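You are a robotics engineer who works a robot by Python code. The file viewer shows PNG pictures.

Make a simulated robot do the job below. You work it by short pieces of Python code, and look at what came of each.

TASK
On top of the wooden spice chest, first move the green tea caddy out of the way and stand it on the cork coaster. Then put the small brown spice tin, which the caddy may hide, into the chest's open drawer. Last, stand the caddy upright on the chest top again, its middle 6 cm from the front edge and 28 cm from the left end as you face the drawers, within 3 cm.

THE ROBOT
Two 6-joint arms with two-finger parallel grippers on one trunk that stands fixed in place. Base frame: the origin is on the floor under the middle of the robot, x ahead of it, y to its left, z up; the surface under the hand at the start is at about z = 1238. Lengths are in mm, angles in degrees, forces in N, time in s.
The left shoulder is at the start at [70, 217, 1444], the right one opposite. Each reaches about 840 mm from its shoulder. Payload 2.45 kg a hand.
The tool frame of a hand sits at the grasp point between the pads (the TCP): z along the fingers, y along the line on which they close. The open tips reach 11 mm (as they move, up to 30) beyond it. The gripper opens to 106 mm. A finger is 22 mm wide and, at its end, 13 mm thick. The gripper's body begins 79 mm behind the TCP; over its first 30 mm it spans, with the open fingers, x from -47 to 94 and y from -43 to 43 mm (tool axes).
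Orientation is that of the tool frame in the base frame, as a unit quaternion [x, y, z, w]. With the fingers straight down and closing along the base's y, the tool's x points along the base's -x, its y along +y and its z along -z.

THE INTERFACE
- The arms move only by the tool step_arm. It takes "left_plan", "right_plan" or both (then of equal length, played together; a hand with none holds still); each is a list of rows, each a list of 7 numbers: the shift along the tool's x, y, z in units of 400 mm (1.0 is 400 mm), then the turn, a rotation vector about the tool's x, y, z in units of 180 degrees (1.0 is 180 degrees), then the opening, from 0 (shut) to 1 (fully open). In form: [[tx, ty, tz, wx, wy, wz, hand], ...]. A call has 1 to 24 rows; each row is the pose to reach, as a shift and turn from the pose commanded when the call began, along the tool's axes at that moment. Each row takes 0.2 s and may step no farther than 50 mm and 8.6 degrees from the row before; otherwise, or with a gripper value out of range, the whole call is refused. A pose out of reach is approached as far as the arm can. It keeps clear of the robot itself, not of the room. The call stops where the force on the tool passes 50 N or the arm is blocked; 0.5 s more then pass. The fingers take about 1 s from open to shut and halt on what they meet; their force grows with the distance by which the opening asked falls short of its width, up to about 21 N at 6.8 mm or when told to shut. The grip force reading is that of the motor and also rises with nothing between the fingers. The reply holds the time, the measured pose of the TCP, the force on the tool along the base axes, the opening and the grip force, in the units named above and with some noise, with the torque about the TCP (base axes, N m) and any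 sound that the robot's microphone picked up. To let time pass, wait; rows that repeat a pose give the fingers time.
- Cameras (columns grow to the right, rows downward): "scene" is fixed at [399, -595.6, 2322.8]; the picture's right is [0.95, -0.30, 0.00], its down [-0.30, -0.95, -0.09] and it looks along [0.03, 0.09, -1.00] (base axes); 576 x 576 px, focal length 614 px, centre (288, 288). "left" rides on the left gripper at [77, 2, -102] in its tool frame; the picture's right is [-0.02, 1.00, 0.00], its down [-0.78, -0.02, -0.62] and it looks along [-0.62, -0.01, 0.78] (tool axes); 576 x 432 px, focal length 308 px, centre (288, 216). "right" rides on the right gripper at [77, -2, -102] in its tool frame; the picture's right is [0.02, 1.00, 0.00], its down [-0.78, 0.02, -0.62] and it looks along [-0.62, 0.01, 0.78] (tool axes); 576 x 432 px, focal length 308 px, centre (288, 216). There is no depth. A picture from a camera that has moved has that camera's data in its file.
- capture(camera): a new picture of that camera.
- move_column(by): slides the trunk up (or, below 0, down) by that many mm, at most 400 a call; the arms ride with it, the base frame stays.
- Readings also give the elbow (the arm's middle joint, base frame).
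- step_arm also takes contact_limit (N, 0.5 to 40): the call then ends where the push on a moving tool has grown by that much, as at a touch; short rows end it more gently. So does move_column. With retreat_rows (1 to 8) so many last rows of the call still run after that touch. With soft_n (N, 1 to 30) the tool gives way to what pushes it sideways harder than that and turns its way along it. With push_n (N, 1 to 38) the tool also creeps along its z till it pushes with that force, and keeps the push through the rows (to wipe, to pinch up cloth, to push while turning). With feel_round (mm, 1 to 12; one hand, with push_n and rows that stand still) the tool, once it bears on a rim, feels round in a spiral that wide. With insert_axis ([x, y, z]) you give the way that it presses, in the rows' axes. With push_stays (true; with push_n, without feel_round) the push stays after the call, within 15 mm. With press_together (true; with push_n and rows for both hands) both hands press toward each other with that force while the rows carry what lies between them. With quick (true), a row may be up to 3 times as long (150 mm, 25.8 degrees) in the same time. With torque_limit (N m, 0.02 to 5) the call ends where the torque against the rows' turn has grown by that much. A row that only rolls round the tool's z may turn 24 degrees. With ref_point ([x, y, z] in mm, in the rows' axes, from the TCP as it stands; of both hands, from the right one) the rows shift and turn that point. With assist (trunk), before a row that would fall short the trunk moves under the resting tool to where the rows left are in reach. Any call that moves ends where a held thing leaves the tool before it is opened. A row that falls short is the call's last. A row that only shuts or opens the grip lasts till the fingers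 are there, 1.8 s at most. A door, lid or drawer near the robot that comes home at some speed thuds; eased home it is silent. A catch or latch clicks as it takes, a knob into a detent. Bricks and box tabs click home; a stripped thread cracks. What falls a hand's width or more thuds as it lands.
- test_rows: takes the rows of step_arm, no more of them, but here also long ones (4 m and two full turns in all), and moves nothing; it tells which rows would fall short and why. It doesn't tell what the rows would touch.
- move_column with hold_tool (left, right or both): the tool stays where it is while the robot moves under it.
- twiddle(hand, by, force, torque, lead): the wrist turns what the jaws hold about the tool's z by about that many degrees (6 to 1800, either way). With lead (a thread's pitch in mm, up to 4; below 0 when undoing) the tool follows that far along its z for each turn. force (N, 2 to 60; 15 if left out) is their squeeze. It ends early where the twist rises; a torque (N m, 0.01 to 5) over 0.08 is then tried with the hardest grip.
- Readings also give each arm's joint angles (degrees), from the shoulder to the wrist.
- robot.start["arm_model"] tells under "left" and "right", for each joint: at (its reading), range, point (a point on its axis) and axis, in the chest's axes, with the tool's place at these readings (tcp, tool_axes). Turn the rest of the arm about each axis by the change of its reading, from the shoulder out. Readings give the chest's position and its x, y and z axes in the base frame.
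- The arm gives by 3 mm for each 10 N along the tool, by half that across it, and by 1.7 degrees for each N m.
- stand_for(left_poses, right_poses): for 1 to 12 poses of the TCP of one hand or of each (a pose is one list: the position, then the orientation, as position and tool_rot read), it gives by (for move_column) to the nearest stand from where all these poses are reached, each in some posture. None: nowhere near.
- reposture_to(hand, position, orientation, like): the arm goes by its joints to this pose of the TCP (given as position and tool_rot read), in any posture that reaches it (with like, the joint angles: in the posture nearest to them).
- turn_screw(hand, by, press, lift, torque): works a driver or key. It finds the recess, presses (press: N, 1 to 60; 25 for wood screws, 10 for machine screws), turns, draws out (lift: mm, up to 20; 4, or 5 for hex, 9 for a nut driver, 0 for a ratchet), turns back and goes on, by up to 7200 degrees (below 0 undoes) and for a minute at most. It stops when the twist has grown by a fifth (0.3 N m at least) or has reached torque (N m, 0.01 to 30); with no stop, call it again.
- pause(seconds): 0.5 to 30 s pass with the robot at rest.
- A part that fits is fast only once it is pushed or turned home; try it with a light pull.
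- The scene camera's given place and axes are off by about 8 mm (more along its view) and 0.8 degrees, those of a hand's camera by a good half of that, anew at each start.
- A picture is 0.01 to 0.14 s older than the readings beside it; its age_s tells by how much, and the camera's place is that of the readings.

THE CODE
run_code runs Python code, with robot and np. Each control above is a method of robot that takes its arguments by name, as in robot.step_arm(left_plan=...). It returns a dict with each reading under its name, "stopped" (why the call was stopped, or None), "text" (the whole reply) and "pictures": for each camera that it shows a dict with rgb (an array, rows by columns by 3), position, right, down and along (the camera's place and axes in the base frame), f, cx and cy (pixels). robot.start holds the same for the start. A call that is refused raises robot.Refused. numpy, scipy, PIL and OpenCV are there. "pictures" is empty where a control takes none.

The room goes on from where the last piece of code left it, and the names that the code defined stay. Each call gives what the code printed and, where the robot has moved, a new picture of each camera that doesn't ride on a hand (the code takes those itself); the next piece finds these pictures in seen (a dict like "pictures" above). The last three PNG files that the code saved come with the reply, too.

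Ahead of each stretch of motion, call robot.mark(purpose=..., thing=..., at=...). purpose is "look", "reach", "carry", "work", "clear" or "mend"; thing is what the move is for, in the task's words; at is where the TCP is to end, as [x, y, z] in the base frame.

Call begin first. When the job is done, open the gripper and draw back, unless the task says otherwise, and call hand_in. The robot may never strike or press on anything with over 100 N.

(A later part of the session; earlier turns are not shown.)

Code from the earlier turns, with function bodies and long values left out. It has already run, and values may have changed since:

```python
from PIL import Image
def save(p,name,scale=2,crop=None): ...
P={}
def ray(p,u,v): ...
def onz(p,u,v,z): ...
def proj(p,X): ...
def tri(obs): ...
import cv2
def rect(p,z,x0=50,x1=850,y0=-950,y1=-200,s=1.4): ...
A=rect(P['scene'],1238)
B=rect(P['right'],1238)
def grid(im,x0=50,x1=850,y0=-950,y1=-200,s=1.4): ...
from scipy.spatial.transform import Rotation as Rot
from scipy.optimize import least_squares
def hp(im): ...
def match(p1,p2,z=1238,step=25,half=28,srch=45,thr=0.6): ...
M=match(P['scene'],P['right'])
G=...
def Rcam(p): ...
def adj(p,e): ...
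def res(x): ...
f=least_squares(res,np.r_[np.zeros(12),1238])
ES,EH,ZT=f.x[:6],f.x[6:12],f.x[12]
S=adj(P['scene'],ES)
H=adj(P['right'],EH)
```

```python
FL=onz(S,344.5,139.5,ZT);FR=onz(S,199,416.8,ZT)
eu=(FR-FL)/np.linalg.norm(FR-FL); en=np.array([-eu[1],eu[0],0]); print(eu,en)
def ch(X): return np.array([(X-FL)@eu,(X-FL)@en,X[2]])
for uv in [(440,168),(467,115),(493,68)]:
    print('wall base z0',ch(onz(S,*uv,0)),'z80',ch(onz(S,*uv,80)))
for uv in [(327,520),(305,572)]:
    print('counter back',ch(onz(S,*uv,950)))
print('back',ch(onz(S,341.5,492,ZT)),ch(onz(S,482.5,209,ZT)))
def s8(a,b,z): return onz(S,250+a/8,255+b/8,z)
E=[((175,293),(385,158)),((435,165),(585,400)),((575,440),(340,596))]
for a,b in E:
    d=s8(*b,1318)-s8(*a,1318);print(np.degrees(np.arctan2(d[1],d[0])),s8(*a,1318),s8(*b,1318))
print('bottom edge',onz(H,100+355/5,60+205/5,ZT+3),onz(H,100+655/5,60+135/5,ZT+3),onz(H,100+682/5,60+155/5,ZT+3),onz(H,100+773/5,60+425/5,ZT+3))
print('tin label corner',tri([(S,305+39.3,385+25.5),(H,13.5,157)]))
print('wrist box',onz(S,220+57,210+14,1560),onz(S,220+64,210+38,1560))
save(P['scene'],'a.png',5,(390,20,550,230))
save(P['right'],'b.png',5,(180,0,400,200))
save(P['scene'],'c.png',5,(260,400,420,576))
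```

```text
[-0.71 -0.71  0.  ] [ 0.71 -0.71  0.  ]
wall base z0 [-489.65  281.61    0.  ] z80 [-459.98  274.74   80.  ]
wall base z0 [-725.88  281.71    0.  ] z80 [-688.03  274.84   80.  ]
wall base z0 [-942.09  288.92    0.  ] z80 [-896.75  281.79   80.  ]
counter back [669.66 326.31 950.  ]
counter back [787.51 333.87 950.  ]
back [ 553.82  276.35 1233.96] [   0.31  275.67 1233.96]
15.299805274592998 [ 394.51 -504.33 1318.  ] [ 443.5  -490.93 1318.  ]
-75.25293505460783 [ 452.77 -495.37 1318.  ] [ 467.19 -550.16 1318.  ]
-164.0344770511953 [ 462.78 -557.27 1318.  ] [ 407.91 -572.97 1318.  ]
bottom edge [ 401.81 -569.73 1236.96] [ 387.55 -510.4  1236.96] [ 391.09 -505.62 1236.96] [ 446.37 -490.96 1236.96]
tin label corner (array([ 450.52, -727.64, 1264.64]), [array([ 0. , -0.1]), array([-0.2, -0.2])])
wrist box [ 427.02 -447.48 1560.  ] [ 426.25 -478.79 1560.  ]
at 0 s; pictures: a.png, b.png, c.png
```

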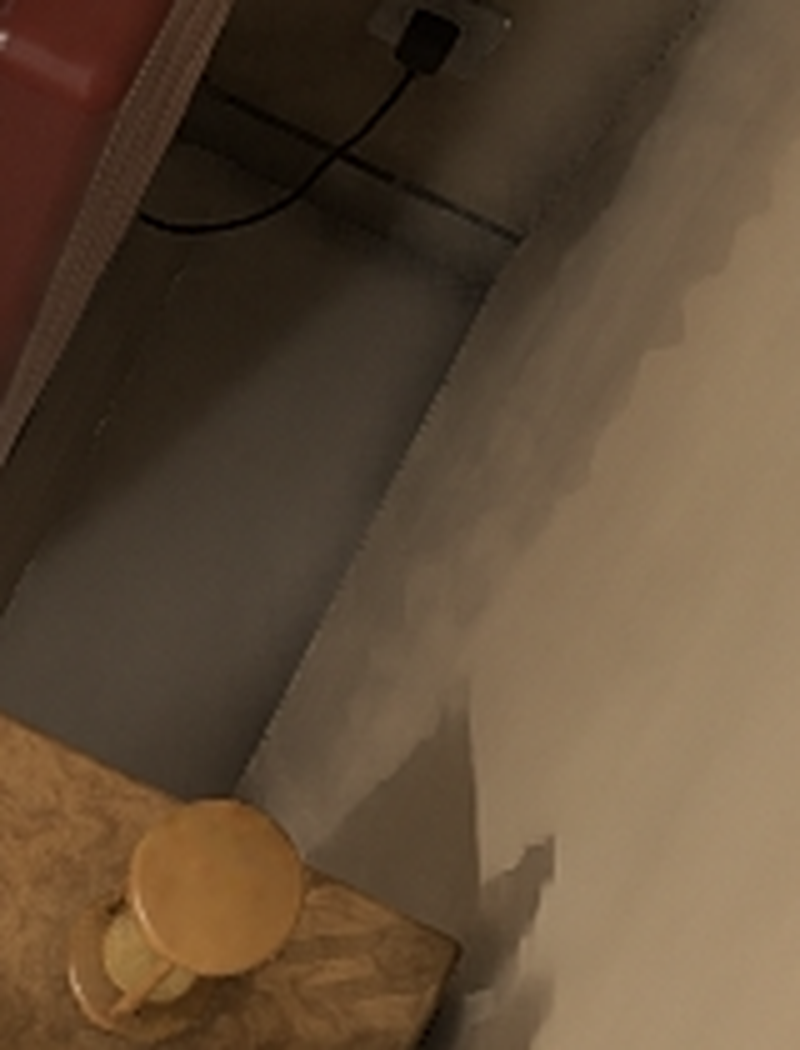

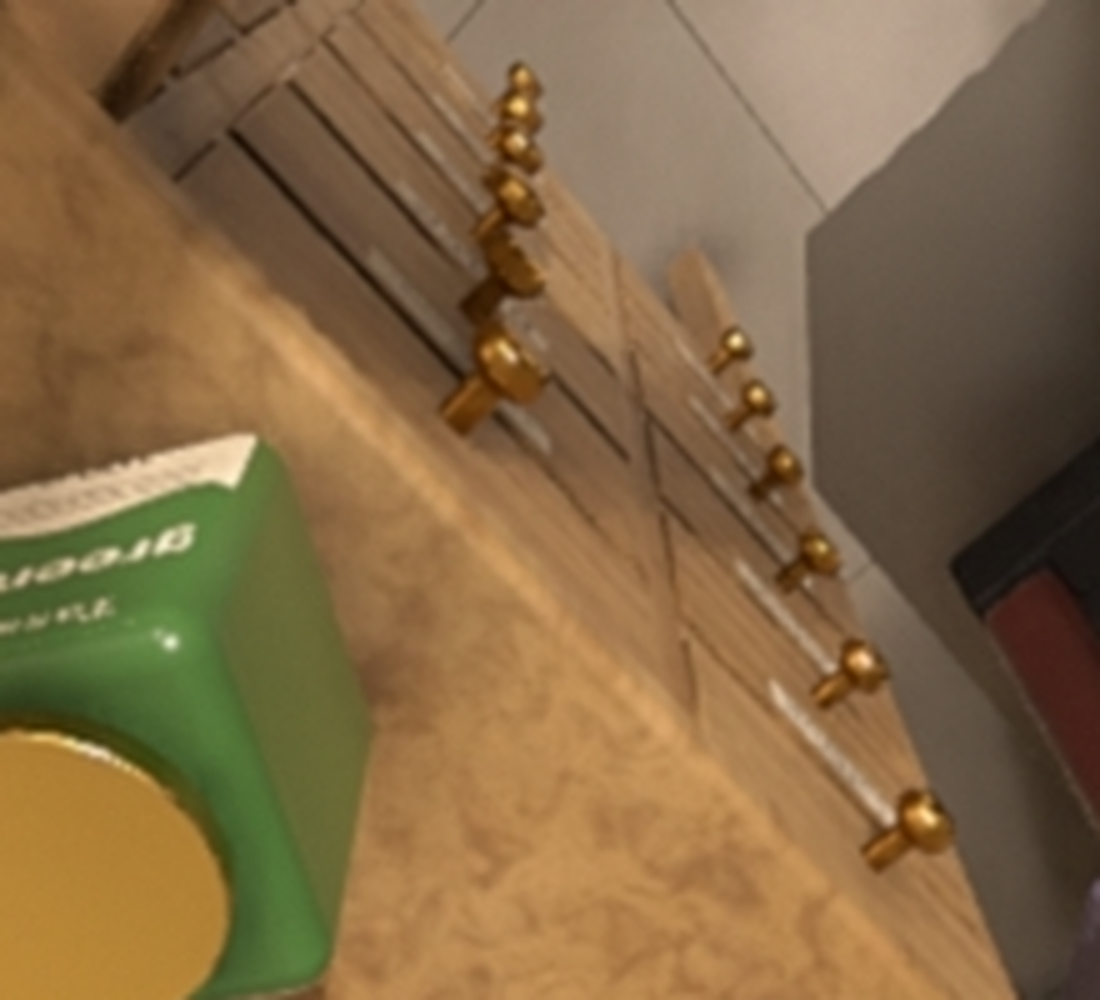

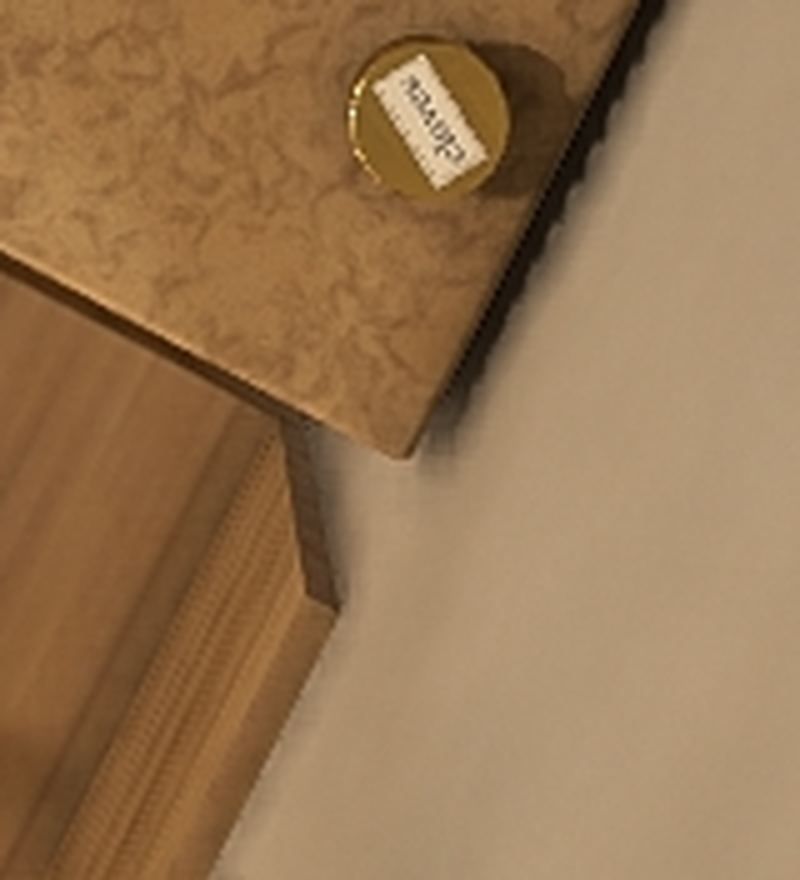

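```python
from scipy.spatial.transform import Slerp
from scipy.interpolate import PchipInterpolator
def RT(yaw,tilt): return Rot.from_euler('z',yaw,degrees=True)*Rot.from_euler('y',-tilt,degrees=True)*Rot.from_quat([0,1,0,0])
last=robot.start
CMD=[np.array(last['right_position'],float),Rot.from_quat(last['right_tool_rot']),1.0]
def rows_of(poses):
    p0,R0=CMD[0],CMD[1]
    return [list(map(float,np.r_[R0.inv().apply(p-p0)/400,(R0.inv()*R).as_rotvec()/np.pi,g])) for p,R,g in poses]
def bez(pts,t):
    pts=[np.array(p,float) for p in pts]
    while len(pts)>1: pts=[(1-t)*a+t*b for a,b in zip(pts[:-1],pts[1:])]
    return pts[0]
def path(ctrl,R1,g1,n,rspan=(0,1),gspan=(0,1),ease=0.6):
    pts=[CMD[0]]+list(ctrl);T=np.linspace(0,1,300);C=np.array([bez(pts,t) for t in T])
    L=np.r_[0,np.cumsum(np.linalg.norm(np.diff(C,axis=0),axis=1))];sl=Slerp([0,1],Rot.concatenate([CMD[1],R1]));out=[]
    for k in range(1,n+1):
        t=k/n;s=(1-ease)*t+ease*(3*t*t-2*t**3)
        p=np.array([np.interp(s*L[-1],L,C[:,i]) for i in range(3)])
        a=np.clip((s-rspan[0])/(rspan[1]-rspan[0]),0,1);b=np.clip((s-gspan[0])/(gspan[1]-gspan[0]),0,1)
        out.append((p,sl(a),float(np.clip(CMD[2]+(g1-CMD[2])*b,0,1))))
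    return out
def show(r):
    print('stopped:',r['stopped']);print({k:r[k] for k in r if k.startswith('right_') or k in('clock','chest position') or 'sound' in k})
def go(poses,**kw):
    global last
    r=robot.step_arm(right_plan=rows_of(poses),**kw);last=r
    if r['stopped']: CMD[0]=np.array(r['right_position'],float);CMD[1]=Rot.from_quat(r['right_tool_rot']);CMD[2]=poses[-1][2]
    else: CMD[:]=list(poses[-1])
    print(r['text'] if r['stopped'] else '');show(r);return r
def pose(p,R): return list(map(float,np.r_[p,R.as_quat()]))
CAD=np.array([427.3,-531.7,1298.]);CO=np.array([543.1,-629.9,1303.]);TIN=np.array([445.8,-748.8,1255.])
DR=FL+eu*455+en*-70;DR[2]=1170;TG=FL+eu*280+en*60;TG[2]=1298
print(DR,TG)
for nm,p,R in [('cad',CAD,RT(15,18)),('co',CO,RT(0,18)),('tin',TIN,RT(-45,15)),('dr',DR,RT(-45,15)),('dr up',DR+[0,0,130],RT(-45,15)),('tg',TG,RT(0,18))]:
    print(nm,robot.stand_for(right_poses=[pose(p,R)])['text'])
print(robot.test_rows(right_plan=rows_of([(CAD+[0,0,70],RT(15,18),1),(CAD,RT(15,18),1),(CO,RT(0,18),1),(CO+[0,0,70],RT(0,18),1),(TIN,RT(-45,15),1),(DR+[0,0,130],RT(-45,15),1),(DR,RT(-45,15),1)]))['text'])
# drawer in chest axes
for z in (1215,1150):
    print(z,[ch(onz(S,100+a/6,280+b/6,z))[:2] for a,b in [(162,450),(645,715),(520,75),(880,260),(228,440),(345,200),(110,443)]])
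# finger geometry
R0=Rot.from_quat(robot.start['right_tool_rot']);p0=np.array(robot.start['right_position'])
for uv in [(325,345),(345,420),(305,497),(268,432),(262,440),(291,515),(238,625),(185,545)]:
    o,d=ray(P['right'],uv[0]/2,uv[1]/2);o=R0.inv().apply(o-p0);d=R0.inv().apply(d);print(o+d*(-53-o[1])/d[1])
```

```text
[ 229.73 -546.26 1170.  ] [ 445.4  -514.45 1298.  ]
cad by: -200.0
co by: 0.0
tin by: None
dr by: None
dr up by: None
tg by: -200.0
right hand would fall short: row 1, 2, 3, 6, 7 (row 1: joint 5 at its end (1 is at the shoulder); short by 74.0 mm and 16.0 degrees; no clear posture reaches the last pose from here; with assist the robot looks for a place from which the rows are in reach)
1215 [array([ 521.71, -166.35]), array([524.02,  -2.64]), array([ 374.55, -124.97]), array([373.79,  -3.64]), array([ 510.09, -150.39]), array([ 431.54, -153.59]), array([ 527.02, -181.05])]
1150 [array([ 530.83, -181.15]), array([533.29,  -7.73]), array([ 374.95, -137.31]), array([374.14,  -8.79]), array([ 518.52, -164.23]), array([ 435.32, -167.63]), array([ 536.46, -196.71])]
[ 10.91 -53.    10.43]
[ -8.63 -53.    10.3 ]
[ -7.8  -53.   -15.43]
[ 11.45 -53.   -19.37]
[ 11.65 -53.   -21.76]
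[ -6.23 -53.   -21.75]
[ -6.72 -53.   -44.8 ]
[ 13.42 -53.   -46.13]
at 0 s; pictures: scene
```

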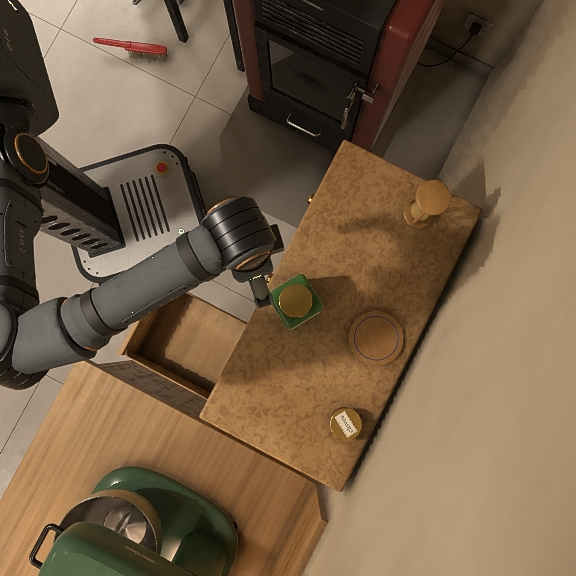

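```python
AM=robot.start['arm_model']['right'];Q0=np.array(AM['at']);RG=np.array(AM['range']);IDX=[0,1,3,4,5,6]
CP=np.array(robot.start['chest position'],float);CA=np.array(robot.start['chest axes']).T
PT=np.array(AM['point']);AX=np.array(AM['axis'])
def rodr(a,t):
    a=a/np.linalg.norm(a);K=np.array([[0,-a[2],a[1]],[a[2],0,-a[0]],[-a[1],a[0],0]]);return np.eye(3)+np.sin(t)*K+(1-np.cos(t))*K@K
def fk(q,dz=0):
    R=np.eye(3);t=np.zeros(3);J=[]
    for i in IDX:
        J.append(CP+[0,0,dz]+CA@(R@PT[i]+t))
        Ri=rodr(AX[i],np.radians(q[i]-Q0[i]));t=R@(PT[i]-Ri@PT[i])+t;R=R@Ri
    return CP+[0,0,dz]+CA@(R@np.array(AM['tcp'])+t),CA@R@np.array(AM['tool_axes']).T,J
def ik(p,R,q0=Q0,dz=0,bounded=True):
    def f(x):
        q=np.zeros(7);q[IDX]=x;a,b,_=fk(q,dz)
        return np.r_[a-p,300*(Rot.from_matrix(b)*R.inv()).as_rotvec()]
    kw=dict(bounds=(RG[IDX,0],RG[IDX,1])) if bounded else {}
    s=least_squares(f,np.clip(np.array(q0)[IDX],RG[IDX,0]+.1,RG[IDX,1]-.1) if bounded else np.array(q0)[IDX],max_nfev=60,**kw);q=np.zeros(7);q[IDX]=s.x
    return q,np.linalg.norm(s.fun)
print(fk(Q0)[0])
np.set_printoptions(precision=1,linewidth=160)
for nm,p,ors in [('cad',CAD,[(15,0),(15,10),(15,18),(-75,0),(-75,15)]),('cadup',CAD+[0,0,75],[(15,0),(15,10),(-75,0),(-75,15)]),('co',CO,[(15,0),(-15,0),(-45,0),(0,10),(-75,15)]),('tin',TIN,[(-45,0),(-45,8),(-45,15),(-20,10)]),('dr',DR,[(-45,0),(-45,8),(-45,-8),(0,0),(45,0),(45,10),(-135,10)]),('drup',DR+[0,0,120],[(-45,0),(-45,8),(-45,-8),(0,0),(45,10)])]:
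    for o in ors:
        q,e=ik(p,RT(*o));print(nm,o,q,round(e,1),'elbow',fk(q)[2][2])
```

```text
[ 373.67 -456.25 1434.77]
cad (15, 0) [ -4.1 106.9   0.   89.7 106.9 -86.  -15.3] 0.0 elbow [ 105.2 -501.9 1529. ]
cad (15, 10) [ 11.7  90.    0.   90.1  92.8 -94.2 -14.5] 19.3 elbow [  98.5 -514.8 1450.7]
cad (15, 18) [ 11.7  90.    0.   87.9  95.2 -89.1 -16.8] 42.3 elbow [  98.5 -514.8 1450.7]
cad (-75, 0) [ -4.1 106.9   0.   89.7 106.9 -86.   74.7] 0.0 elbow [ 105.2 -501.9 1528.9]
cad (-75, 15) [ 10.4  90.    0.  101.9  77.  -99.2  84.5] 1.8 elbow [  98.6 -514.8 1450.1]
cadup (15, 0) [ -3.6 118.    0.   84.8 118.2 -88.9 -19.6] 0.0 elbow [ 107.8 -479.9 1582.4]
cadup (15, 10) [  23.8   90.     0.    90.5   92.8 -104.2  -13.6] 0.7 elbow [  96.6 -514.8 1456.7]
cadup (-75, 0) [ -3.6 118.    0.   84.8 118.2 -88.9  70.4] 0.0 elbow [ 107.8 -479.9 1582.4]
cadup (-75, 15) [  4.5 113.    0.   97.8  98.5 -89.4  82.1] 0.0 elbow [  89.9 -491.2 1562.9]
co (15, 0) [-66.  138.4   0.   21.5 164.  -85.8 -53.2] 10.3 elbow [ 284.8 -414.8 1508.1]
co (-15, 0) [-66.  138.4   0.   21.5 164.  -85.8 -23.2] 10.3 elbow [ 284.8 -414.8 1508.1]
co (-45, 0) [-66.  138.4   0.   21.5 164.  -85.8   6.8] 10.3 elbow [ 284.8 -414.8 1508.1]
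co (0, 10) [-52.5 133.3   0.   38.7 159.3 -72.1 -36.6] 0.0 elbow [ 249.6 -433.6 1545.6]
co (-75, 15) [-47.7 137.    0.   50.3 139.4 -65.7  52.4] 0.0 elbow [ 250.5 -420.  1569.5]
tin (-45, 0) [ 84.3  55.1   0.   10.9   4.7 -95.   -9.3] 23.6 elbow [ 242.  -461.1 1457.3]
tin (-45, 8) [ 79.3  56.    0.   16.1  10.2 -92.   -8.8] 0.0 elbow [ 238.4 -463.9 1442.9]
tin (-45, 15) [ 49.4  63.8   0.   44.4  37.5 -94.    2.2] 0.0 elbow [ 188.7 -484.1 1381.6]
tin (-20, 10) [ 75.8  58.    0.   19.   17.9 -92.9 -34. ] 0.0 elbow [ 229.7 -469.4 1434.8]
dr (-45, 0) [-16.8  90.    0.   82.3  93.8 -89.6  36.8] 146.4 elbow [  97.9 -514.8 1436.1]
dr (-45, 8) [-17.   90.    0.   91.   85.3 -86.   47.8] 166.1 elbow [  97.8 -514.8 1436.1]
dr (-45, -8) [-17.6  90.    0.   77.   99.6 -93.6  30.3] 124.7 elbow [  97.8 -514.8 1435.8]
dr (0, 0) [-16.8  90.    0.   82.3  93.8 -89.6  -8.2] 146.4 elbow [  97.9 -514.8 1436.1]
dr (45, 0) [-16.8  90.    0.   82.4  93.8 -89.6 -53.2] 146.4 elbow [  97.9 -514.8 1436.1]
dr (45, 10) [-19.9  90.    0.   66.9 109.7 -86.1 -73.2] 157.9 elbow [  97.4 -514.8 1434.6]
dr (-135, 10) [-17.2  90.    0.   93.7  83.5 -94.6 140.3] 127.2 elbow [  97.8 -514.8 1436. ]
drup (-45, 0) [  10.    92.7    0.    82.    92.9 -115.    37.4] 149.4 elbow [  96.2 -514.5 1463.8]
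drup (-45, 8) [  13.7   91.4    0.    89.1   87.4 -115.    43.6] 167.6 elbow [  96.5 -514.7 1458.9]
drup (-45, -8) [   5.1   94.3    0.    76.8   98.7 -115.    33. ] 130.9 elbow [  97.  -513.9 1469.8]
drup (0, 0) [  10.    92.7    0.    82.    92.9 -115.    -7.6] 149.4 elbow [  96.2 -514.5 1463.8]
drup (45, 10) [  13.3   91.2    0.    68.8   97.2 -115.   -64.5] 161.3 elbow [  96.9 -514.7 1457.6]
at 0 s; pictures: none, as the robot has not moved
```

```python
def rv(i,q): return Rot.from_rotvec(np.outer(np.radians(q-Q0[i]),AX[i]/np.linalg.norm(AX[i])))
g=np.array(np.meshgrid(np.arange(-66,170,2.),np.arange(-23,147.1,2.),np.arange(2,144.1,2.),indexing='ij')).reshape(3,-1)
W=np.tile(PT[5],(g.shape[1],1));F=np.tile(AX[4],(g.shape[1],1));EL=np.tile(PT[3],(g.shape[1],1))
for i,q in [(3,g[2]),(1,g[1]),(0,g[0])]:
    r_=rv(i,q);W=r_.apply(W-PT[i])+PT[i];F=r_.apply(F);EL=r_.apply(EL-PT[i])+PT[i]
W=W@CA.T+CP+[4,0,-2];F=F@CA.T;EL=EL@CA.T+CP
for u,n in [(420,-45),(450,-45),(420,-80),(450,-80),(420,-120),(480,-45)]:
    T=FL+eu*u+en*n;h=(T[:2]-W[:,:2])/217;s=np.linalg.norm(h,axis=1);ok=s<0.9
    hz=-np.sqrt(np.clip(1-s*s,0,1));ang=np.degrees(np.arccos(np.clip((F[:,:2]*h).sum(1)+F[:,2]*hz,-1,1)))
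    dz=1170-217*hz-W[:,2];ok&=(ang<114)&(dz<23)
    print('u,n',u,n,T[:2])
    for lo,hi in [(-20,23),(-100,-20),(-200,-100),(-300,-200),(-400,-300),(-600,-400),(-900,-600)]:
        k=np.where(ok&(dz>lo)&(dz<=hi))[0]
        if len(k):
            k=k[np.argmin(s[k])];print('   dz %.0f tilt %.0f az(fingers point) %.0f q'%(dz[k],np.degrees(np.arcsin(s[k])),np.degrees(np.arctan2(h[k,1],h[k,0]))),g[:,k],'wp %.0f'%ang[k],'elbow',EL[k]+[0,0,dz[k]])
```

```text
u,n 420 -45 [ 272.2 -539.2]
   dz 23 tilt 38 az(fingers point) 158 q [-20.  89.  82.] wp 107 elbow [  95.6 -514.7 1452.7]
   dz -21 tilt 41 az(fingers point) 165 q [-20.  95.  84.] wp 111 elbow [ 106.2 -513.7 1438.5]
   dz -483 tilt 17 az(fingers point) -48 q [ 28. 137.  76.] wp 114 elbow [  -6.6 -420.2 1167.6]
   dz -600 tilt 34 az(fingers point) -15 q [ 20. 147.  48.] wp 109 elbow [  11.9 -379.3 1089.2]
u,n 450 -45 [ 250.9 -560.4]
   dz 21 tilt 42 az(fingers point) 160 q [-24.  91.  78.] wp 108 elbow [  98.7 -514.7 1458.7]
   dz -21 tilt 46 az(fingers point) 153 q [-24.  95.  74.] wp 114 elbow [ 107.2 -513.7 1435.7]
   dz -520 tilt 21 az(fingers point) -35 q [ 28. 139.  66.] wp 114 elbow [  -9.9 -412.5 1136.8]
   dz -603 tilt 32 az(fingers point) -20 q [ 18. 147.  42.] wp 112 elbow [  20.5 -379.3 1088.4]
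u,n 420 -80 [ 247.4 -514.4]
   dz 22 tilt 44 az(fingers point) -178 q [-24.  91.  96.] wp 110 elbow [  98.7 -514.7 1459.6]
   dz -22 tilt 50 az(fingers point) 175 q [-26.  99.  92.] wp 113 elbow [ 116.6 -511.1 1451.5]
   dz -509 tilt 22 az(fingers point) -45 q [ 34. 141.  80.] wp 113 elbow [ -35.4 -404.5 1144.3]
   dz -600 tilt 33 az(fingers point) -5 q [ 24. 147.  50.] wp 113 elbow [  -5.  -379.3 1084.7]
u,n 450 -80 [ 226.2 -535.7]
   dz 22 tilt 50 az(fingers point) 157 q [-28.  91.  80.] wp 111 elbow [  98.1 -514.7 1457.9]
   dz -20 tilt 57 az(fingers point) 176 q [-34. 103.  88.] wp 113 elbow [ 131.5 -507.1 1463.7]
   dz -527 tilt 25 az(fingers point) -44 q [ 36. 141.  76.] wp 114 elbow [ -42.6 -404.5 1121.8]
   dz -602 tilt 33 az(fingers point) -15 q [ 26. 147.  50.] wp 113 elbow [ -13.4 -379.3 1080.1]
u,n 420 -120 [ 219.1 -486.2]
   dz 23 tilt 51 az(fingers point) -161 q [-28.  91. 110.] wp 114 elbow [  98.1 -514.7 1458.1]
   dz -21 tilt 58 az(fingers point) -175 q [-32. 103. 102.] wp 113 elbow [ 130.1 -507.1 1465.1]
   dz -520 tilt 25 az(fingers point) -48 q [ 40. 145.  86.] wp 113 elbow [ -64.6 -387.9 1130.3]
   dz -606 tilt 37 az(fingers point) 2 q [ 32. 147.  56.] wp 113 elbow [ -37.7 -379.3 1066.3]
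u,n 480 -45 [ 229.7 -581.6]
   dz 22 tilt 45 az(fingers point) 157 q [-24.  89.  72.] wp 111 elbow [  94.5 -514.7 1449.7]
   dz -21 tilt 50 az(fingers point) 157 q [-32.  99.  70.] wp 113 elbow [ 119.3 -511.1 1447.6]
   dz -532 tilt 24 az(fingers point) -42 q [ 30. 139.  64.] wp 114 elbow [ -17.2 -412.5 1121.8]
   dz -604 tilt 32 az(fingers point) -30 q [ 18. 147.  40.] wp 113 elbow [  20.5 -379.3 1087.4]
at 0 s; pictures: none, as the robot has not moved
```

```python
L=P['left']
print('stove FL floor',onz(L,568/2,58/2,0),onz(L,568/2,58/2,50),onz(H,930/2,72/2,0),onz(S,249,109,0))
for z in (900,1000,1100): print(z,[onz(L,a/2,b/2,z) for a,b in [(563,228),(518,270),(345,420),(825,485)]])
print('stool',[onz(L,a/2,b/2,450) for a,b in [(663,128),(786,268),(964,125),(790,0)]])
def onn(p,u,v,n):
    o,d=ray(p,u,v);return o+d*(n-(o-FL)@en)/(d@en)
print('knob',[ch(tri([(S,310.8,199),(H,180+925/5,822/5)])[0]),ch(tri([(S,270.5,279),(H,180+510/5,365/5)])[0])])
for n in(0,-5):
  print([ch(onn(H,180+a/5,b/5,n)) for a,b in [(925,822),(862,665),(818,555),(783,465),(757,398),(735,345)]])
save(P['left'],'a.png',4,(140,0,420,260))
def feas(p,R,dz):
    # analytic-ish by multi start, elbow up
    best=None
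    for s in ([ -10,120,0,70,120,-90,30],[25,135,0,75,150,-105,0]):
        q,e=ik(p,R,np.array(s,float),dz)
        if e<0.5 and q[1]>=90: return q
    return None
for nm,p,o in [('cad',CAD,(-75,20)),('cadup',CAD+[0,0,75],(-75,20)),('co',CO,(-60,20)),('coup',CO+[-10,20,70],(-60,20)),('tin',np.r_[TIN[:2],1268],(-50,24)),('mid',np.array([400,-560,1300.]),(-45,24)),('mid2',np.array([350,-580,1300.]),(-45,24)),('drup',FL+eu*442-en*48+[0,0,56],(-45,24)),('dr',FL+eu*442-en*48+[0,0,-46],(-45,24))]:
    print(nm,p)
    for dz in range(0,-600,-50):
        q=feas(p,RT(*o),dz)
        if q is not None: print('    ',dz,q,fk(q,dz)[2][2])
```

```text
stove FL floor [513.8 314.8   0. ] [507.6 315.5  50. ] [515.5 320.6   0. ] [515.9 319.1   0. ]
900 [array([554.5, 318.3, 900. ]), array([599.5, 267.8, 900. ]), array([799.3,  27.7, 900. ]), array([927.7, 674.6, 900. ])]
1000 [array([ 518.1,  321.2, 1000. ]), array([ 556. ,  278.8, 1000. ]), array([ 724.2,   76.6, 1000. ]), array([ 832.4,  621.3, 1000. ])]
1100 [array([ 481.7,  324.2, 1100. ]), array([ 512.5,  289.7, 1100. ]), array([ 649.2,  125.5, 1100. ]), array([ 737.,  568., 1100.])]
stool [array([558.7, 471.8, 450. ]), array([801.8, 715.6, 450. ]), array([564.5, 955.7, 450. ]), array([393. , 643.8, 450. ])]
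knob [array([ 104.9,  -10.5, 1143.4]), array([ 277.5,   -8.8, 1139. ])]
[array([  73.4,   -0. , 1090.3]), array([ 75. ,  -0. , 969.1]), array([ 76.4,   0. , 853.4]), array([ 76.3,  -0. , 725.9]), array([ 76.1,  -0. , 604.1]), array([ 78.7,  -0. , 493.2])]
[array([  89.7,   -5. , 1117.3]), array([  91.3,   -5. , 1003.4]), array([ 92.5,  -5. , 894.6]), array([ 92.5,  -5. , 774.9]), array([ 92.3,  -5. , 660.4]), array([ 94.7,  -5. , 556.2])]
cad [ 427.3 -531.7 1298. ]
     -50 [  7.7 104.    0.  103.6  85.4 -93.4  86.9] [  89.2 -505.9 1470.3]
     -100 [  5.6 116.9   0.   99.7  97.5 -89.   83.6] [  85.8 -482.6 1481.6]
     -150 [  4.4 126.7   0.   94.3 107.3 -87.8  78.5] [  85.5 -455.9 1474.2]
     -200 [  2.7 134.8   0.   87.3 115.5 -88.6  72.6] [  89.2 -428.5 1455.5]
     -250 [  0.2 141.5   0.   78.5 122.5 -91.3  66.1] [  98.2 -402.3 1427.9]
cadup [ 427.3 -531.7 1373. ]
     0 [  6.4 111.1   0.  101.8  91.9 -90.6  85.6] [  87.  -494.9 1554.4]
     -50 [  5.  122.    0.   97.2 102.6 -88.1  81.2] [  85.2 -469.5 1554.6]
     -100 [  3.6 130.9   0.   91.  111.6 -87.9  75.6] [  86.8 -442.1 1541.1]
     -150 [  1.6 138.3   0.   83.2 119.2 -89.7  69.4] [  93.  -415.1 1517.7]
     -200 [ -1.5 144.5   0.   73.3 125.5 -93.2  62.8] [ 105.3 -390.  1486.2]
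co [ 543.1 -629.9 1303. ]
     0 [-38.9 132.8   0.   62.  128.4 -57.2  45.2] [ 219.6 -435.6 1583.4]
     -50 [-35.6 134.7   0.   58.6 130.3 -63.1  42.4] [ 215.6 -428.6 1547.8]
     -100 [-34.4 137.5   0.   52.9 133.6 -69.3  38.6] [ 217.7 -418.3 1509.1]
     -150 [-35.6 140.7   0.   43.7 138.  -76.2  33.8] [ 227.8 -405.4 1464.8]
     -200 [-42.2 144.4   0.   26.6 144.5 -86.   26.8] [ 254.  -390.3 1404.2]
coup [ 533.1 -609.9 1373. ]
     0 [-28.8 134.4   0.   65.2 125.8 -65.2  46.8] [ 195.8 -429.9 1612.8]
     -50 [-27.9 137.7   0.   59.2 130.  -71.   42.5] [ 198.7 -417.6 1575.3]
     -100 [-29.2 141.3   0.   50.4 134.8 -77.4  37.5] [ 208.6 -403.1 1533.2]
     -150 [-34.  145.2   0.   36.1 140.5 -85.6  31. ] [ 230.6 -387.1 1480.8]
tin [ 445.8 -748.8 1268. ]
     0 [-17.6 104.2   0.   61.2 100.6 -59.1  25.4] [ 119.8 -505.7 1505.3]
     -50 [-14.2 107.7   0.   59.4 103.  -64.2  23.4] [ 120.4 -500.7 1475. ]
     -100 [-14.6 113.1   0.   55.5 109.1 -67.7  20.2] [ 127.7 -490.9 1450.4]
     -150 [-17.5 119.2   0.   48.9 117.1 -71.4  15.7] [ 141.4 -476.9 1424.4]
     -200 [-23.4 125.4   0.   38.1 126.7 -76.3   9.5] [ 165.2 -459.7 1391.3]
mid [ 400. -560. 1300.]
     -200 [ 26.7 110.7   0.   94.8  94.6 -98.4  44.6] [  48.6 -495.5 1352.3]
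     -250 [ 18.2 126.1   0.   86.4 109.3 -91.9  38.9] [  42.8 -457.7 1370.5]
     -300 [ 12.  136.    0.   76.1 119.6 -91.6  31.9] [  54.1 -424.  1360.3]
     -350 [  5.2 143.4   0.   63.  127.7 -94.7  24.5] [  77.4 -394.6 1335.4]
mid2 [ 350. -580. 1300.]
     -250 [  34.7  112.6    0.    90.3   95.2 -106.5   37.6] [  28.6 -491.9 1305.7]
     -300 [ 23.8 128.1   0.   80.2 110.  -99.5  31.3] [  22.5 -451.5 1324.6]
     -350 [ 15.2 137.9   0.   67.6 119.9 -99.3  23.8] [  40.1 -416.9 1315.5]
     -400 [   5.4  145.1    0.    50.5  127.6 -103.2   15. ] [  76.1 -387.4 1290.6]
drup [ 254.5 -552.6 1290. ]
     -350 [  40.6  128.7    0.    85.9  109.  -113.5   31.3] [ -29.2 -449.4 1255.5]
     -400 [  30.1  139.7    0.    72.5  118.1 -110.9   23.1] [ -18.7 -409.6 1256.1]
dr [ 254.5 -552.6 1188. ]
     -450 [  41.   128.2    0.    86.4  108.6 -113.7   31.6] [ -29.  -451.2 1153. ]
     -500 [  30.5  139.4    0.    73.1  117.8 -110.9   23.4] [ -19.6 -411.  1154.4]
at 0 s; pictures: a.png
```

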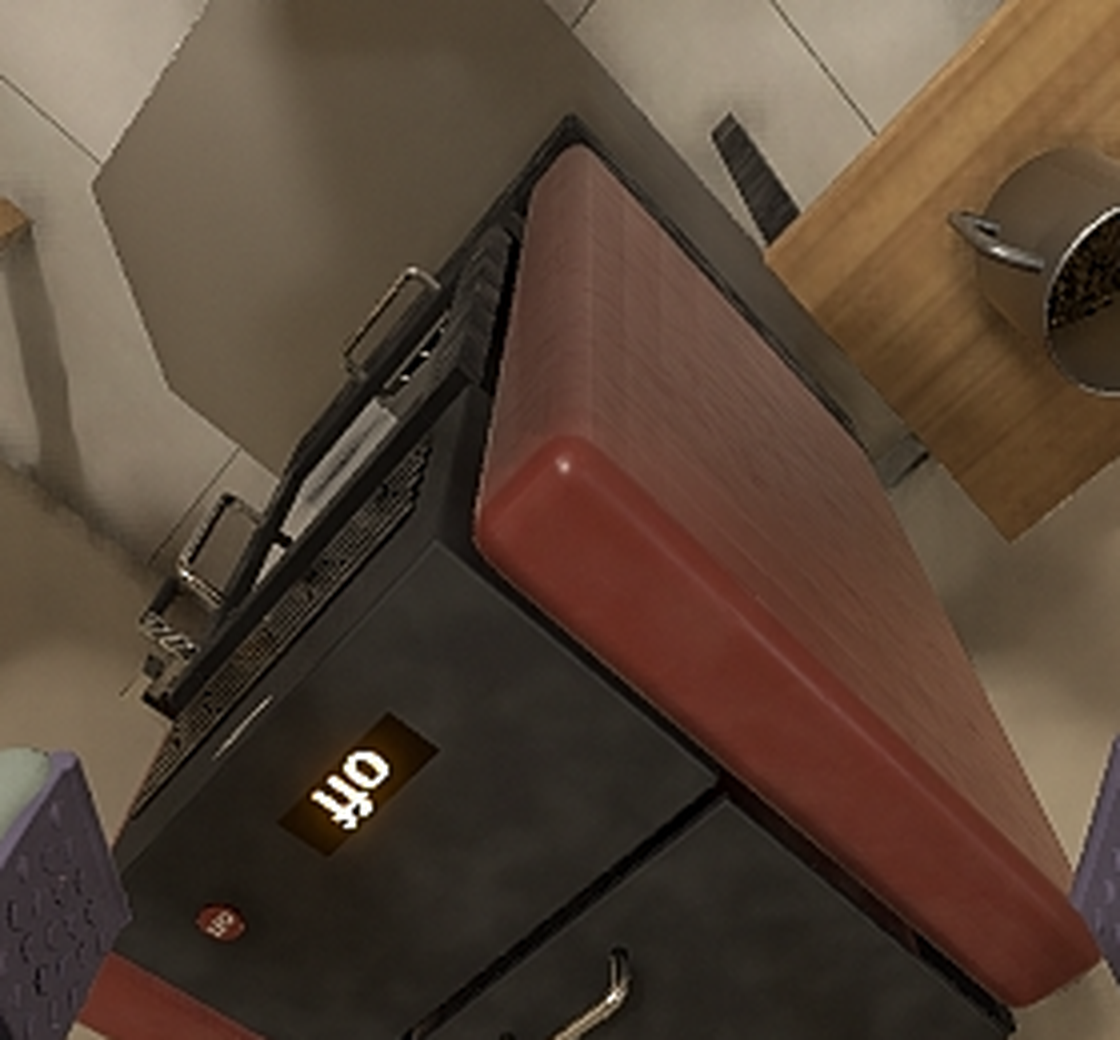

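```python
def RF(az,t): return RT(az,t)*Rot.from_euler('z',180,degrees=True)
def dznow(): return last['chest position'][2]-CP[2]
def chk(poses,dz=None,q=None,every=2):
    q=np.array(last['right_joint angles'],float) if q is None else q;dz=dznow() if dz is None else dz
    for i,(p,R,g_) in enumerate(poses):
        q,e=ik(p-[4,0,-2],R,q,dz)
        if i%every==0 or e>0.5 or i==len(poses)-1: print(i,p,q,round(e,1))
    return q
def cb(u,n,z): X=FL+eu*u+en*n;X[2]=z;return X
for nm,p,o,dz in [('co',CO,(-55,26),-100),('coup',CO+[-20,30,75],(-55,26),-100),('tinup',np.r_[TIN[:2],1385],(-50,28),-100),('tin',np.r_[TIN[:2],1268],(-50,28),-220),('drup',cb(445,-60,1430),(-45,28),-220),('drup',cb(445,-60,1450),(-45,28),-220),('co',CO,(-55,26),-190),('tg',TG,(-50,26),-190),('tgup',TG+[-25,25,75],(-50,26),-190)]:
    q,e=ik(p,RF(*o),np.array([0,125,0,70,115,-90,-140.]),dz);print(nm,q,round(e,1))
ps=path([[410,-505,1425],[CAD[0],CAD[1],1400]],RF(-75,26),1,18,ease=0.5)
chk(ps);print(robot.test_rows(right_plan=rows_of(ps))['text'])
```

```text
co [ -26.6  134.1    0.    63.8  122.6  -62.3 -138.4] 0.0
coup [ -17.3  137.8    0.    66.3  123.   -70.8 -137.8] 0.0
tinup [ -16.2  124.3    0.    44.3  119.8  -73.8 -166.8] 0.0
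tin [ -16.7  124.7    0.    43.5  120.5  -74.1 -167.2] 0.0
drup [  44.6  129.3    0.    89.1  107.9 -112.9 -147.9] 0.0
drup [  40.2  134.5    0.    84.1  112.  -110.8 -151. ] 0.0
co [ -28.3  141.     0.    48.9  132.7  -72.9 -148.1] 0.0
tg [  10.6  128.2    0.    97.4  107.5  -81.3 -123.6] 0.0
tgup [  13.1  140.2    0.    92.7  120.4  -84.5 -129.2] 0.0
0 [ 379.5 -458.7 1432.6] [  15.1  116.5    0.   100.7  118.  -101.     6.1] 0.0
2 [ 384.2 -465.8 1431.2] [ 11.5 120.2   0.   99.4 118.7 -99.   -4.8] 0.0
4 [ 390.1 -474.8 1429.1] [  7.9 123.4   0.   98.3 118.2 -97.1 -17.8] 0.0
6 [ 396.8 -485.  1426.2] [  5.2 125.7   0.   97.8 116.3 -95.2 -31.7] 0.0
8 [ 403.8 -495.7 1422.3] [  3.7 126.6   0.   98.2 113.  -93.3 -45.5] 0.0
10 [ 410.7 -506.2 1417.6] [  3.4 125.9   0.   99.4 108.3 -91.7 -58.6] 0.0
12 [ 416.9 -515.7 1412.2] [  4.2 123.6   0.  101.1 102.8 -90.6 -70.5] 0.0
14 [ 422.1 -523.7 1406.8] [  5.8 120.1   0.  102.8  97.  -90.4 -80.9] 0.0
16 [ 425.9 -529.6 1401.9] [  7.9 115.9   0.  104.3  91.6 -91.2 -89.3] 0.0
17 [ 427.3 -531.7 1400. ] [  9.  114.    0.  104.8  89.4 -91.8 -92.5] 0.0
every row is in reach
at 0 s; pictures: scene
```

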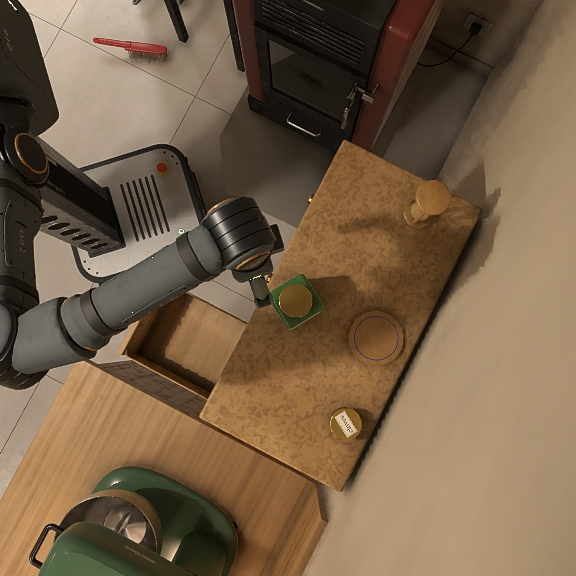

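```python
robot.mark(purpose='reach',thing='green tea caddy',at=[427.3,-531.7,1300])
r=go(ps)
def cap(): return robot.capture(camera='right')['pictures']['right']
H1=cap();save(H1,'a.png')
```

```text
stopped: None
{'clock': 5.0, 'right_position': [425.3, -530.6, 1401.4], 'right_tool_rot': [0.772, -0.594, 0.18, 0.138], 'right_contact_force': [0.4, 0.7, -0.4], 'right_ft_torque': [0.02, 0.01, 0.01], 'right_width': 105.8, 'right_grasp_force': 0.0, 'right_joint angles': [9.8, 113.3, 0.0, 105.4, 88.7, -92.7, -92.1], 'right_elbow': [81.7, -488.2, 1566.4], 'chest position': [2.1, -1.4, 1444.3]}
at 5 s; pictures: scene, a.png
```

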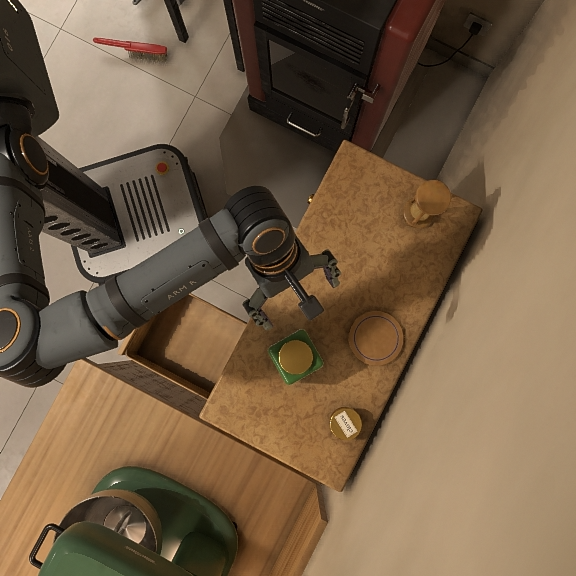

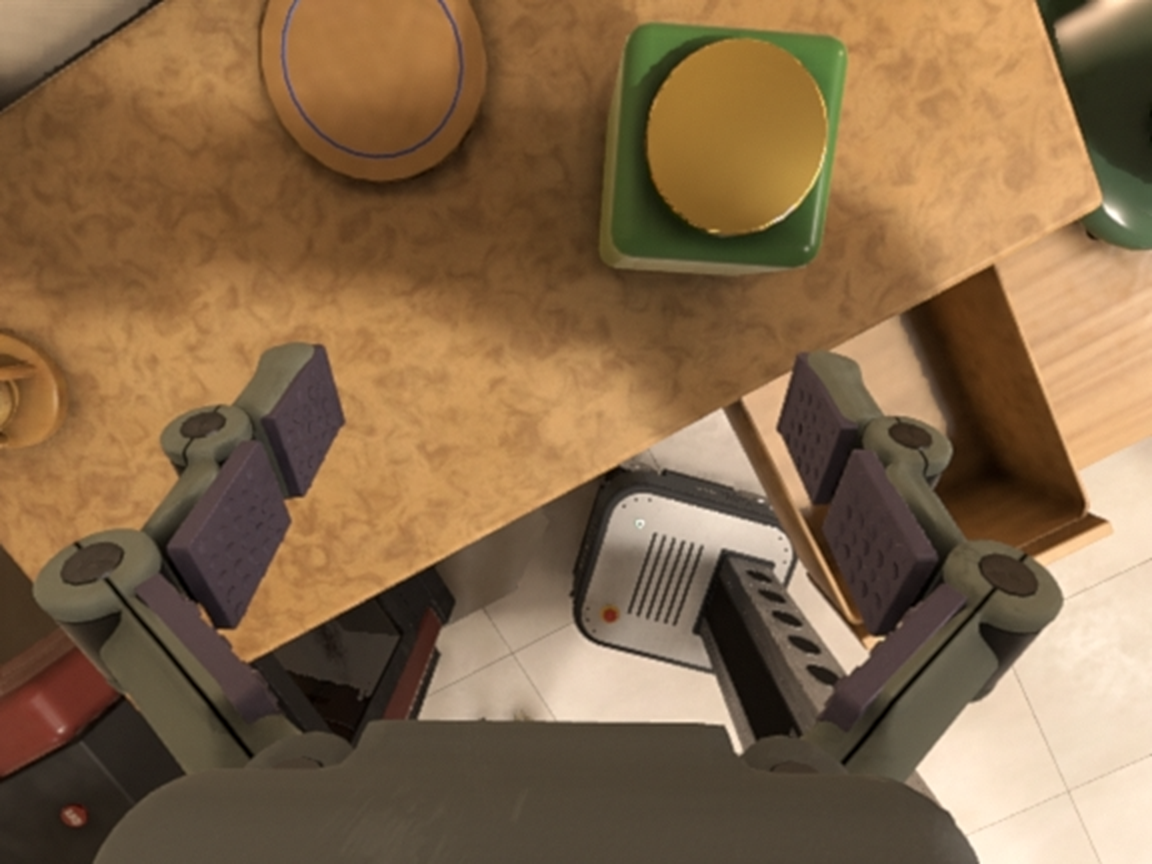

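```python
print(r['text'])
S1r=robot.capture(camera='scene')['pictures']['scene']
M1=match(adj(S1r,ES),adj(H1,EH),z=ZT,srch=25)
D=np.array([(m[1]-m[0])[:2] for m in M1]);med=np.median(D[[m[2]>0.85 for m in M1]],0);print(med)
G1=[m for m in M1 if 0.85<m[2]<0.995 and np.linalg.norm((m[1]-m[0])[:2]-med)<4];print(len(G1))
SETS=[(P['right'],G),(H1,G1)]
def res(x):
    s=adj(P['scene'],x[:6]);z=x[12];r=[]
    for k,(hp_,g_) in enumerate(SETS):
        e=x[13+6*k:19+6*k];h=adj(hp_,x[6:12]+e)
        for m in g_: r+=list((onz(s,*m[3],z)-onz(h,*m[4],z))[:2]/0.4)
        r+=list(e/np.array([.5,.5,.5,.1,.1,.1]))
    r+=list(x[:6]/np.array([5,5,10,.5,.5,.5]))+list(x[6:12]/np.array([2.5,2.5,4,.3,.3,.3]))+[(z-1238)/4]
    return np.array(r)
def fit():
    global ES,EH,ZT,S,FL,FR,eu,en
    f=least_squares(res,np.r_[ES,EH,ZT,np.zeros(6*len(SETS))],loss='soft_l1',f_scale=2);print(np.round(f.x[:13],2).tolist(),f.cost,np.sqrt(np.diag(np.linalg.inv(f.jac.T@f.jac)))[:13])
    ES,EH,ZT=f.x[:6],f.x[6:12],f.x[12];S=adj(P['scene'],ES)
    FL=onz(S,344.5,139.5,ZT);FR=onz(S,199,416.8,ZT);eu=(FR-FL)/np.linalg.norm(FR-FL); en=np.array([-eu[1],eu[0],0]);print(FL,FR)
fit()
save(S1r,'a.png',8,(250,290,410,410));save(S1r,'b.png',7,(110,280,260,430));save(H1,'c.png',5,(350,110,576,340))
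```

```text
clock: 5.0
left_position: [401.2, 335.9, 1431.7]
left_tool_rot: [0.0, 1.0, 0.0, -0.001]
left_contact_force: [0.0, 0.4, 0.3]
left_ft_torque: [0.01, 0.02, -0.01]
left_width: 106.1
left_grasp_force: 0.2
left_joint angles: [4.1, 146.3, 0.0, 109.6, 145.5, -77.8, 11.0]
left_elbow: [84.2, 383.4, 1693.9]
right_position: [425.3, -530.6, 1401.4]
right_tool_rot: [0.772, -0.594, 0.18, 0.138]
right_contact_force: [0.4, 0.7, -0.4]
right_ft_torque: [0.02, 0.01, 0.01]
right_width: 105.8
right_grasp_force: 0.0
right_joint angles: [9.8, 113.3, 0.0, 105.4, 88.7, -92.7, -92.1]
right_elbow: [81.7, -488.2, 1566.4]
right joints allow a turn about the tool's z of: [260.0, -80.0]
trunk travel left (down, up): [-917.0, 23.0]
chest position: [2.1, -1.4, 1444.3]
chest axes: [[1.0, 0.0, -0.002], [0.0, 1.0, 0.0006], [0.002, -0.0006, 1.0]]
[-3.7  6.7]
24
[-1.13, -3.78, 19.3, -0.13, -0.52, -0.02, 2.23, -1.25, -5.44, -0.53, -0.07, 0.13, 1235.74] 15.378538958413763 [4.1 3.7 9.5 0.2 0.2 0.2 0.9 1.4 3.2 0.1 0.1 0.2 3.2]
[ 595.9 -273.6 1235.7] [ 206.3 -661.7 1235.7]
at 5 s; pictures: a.png, b.png, c.png
```

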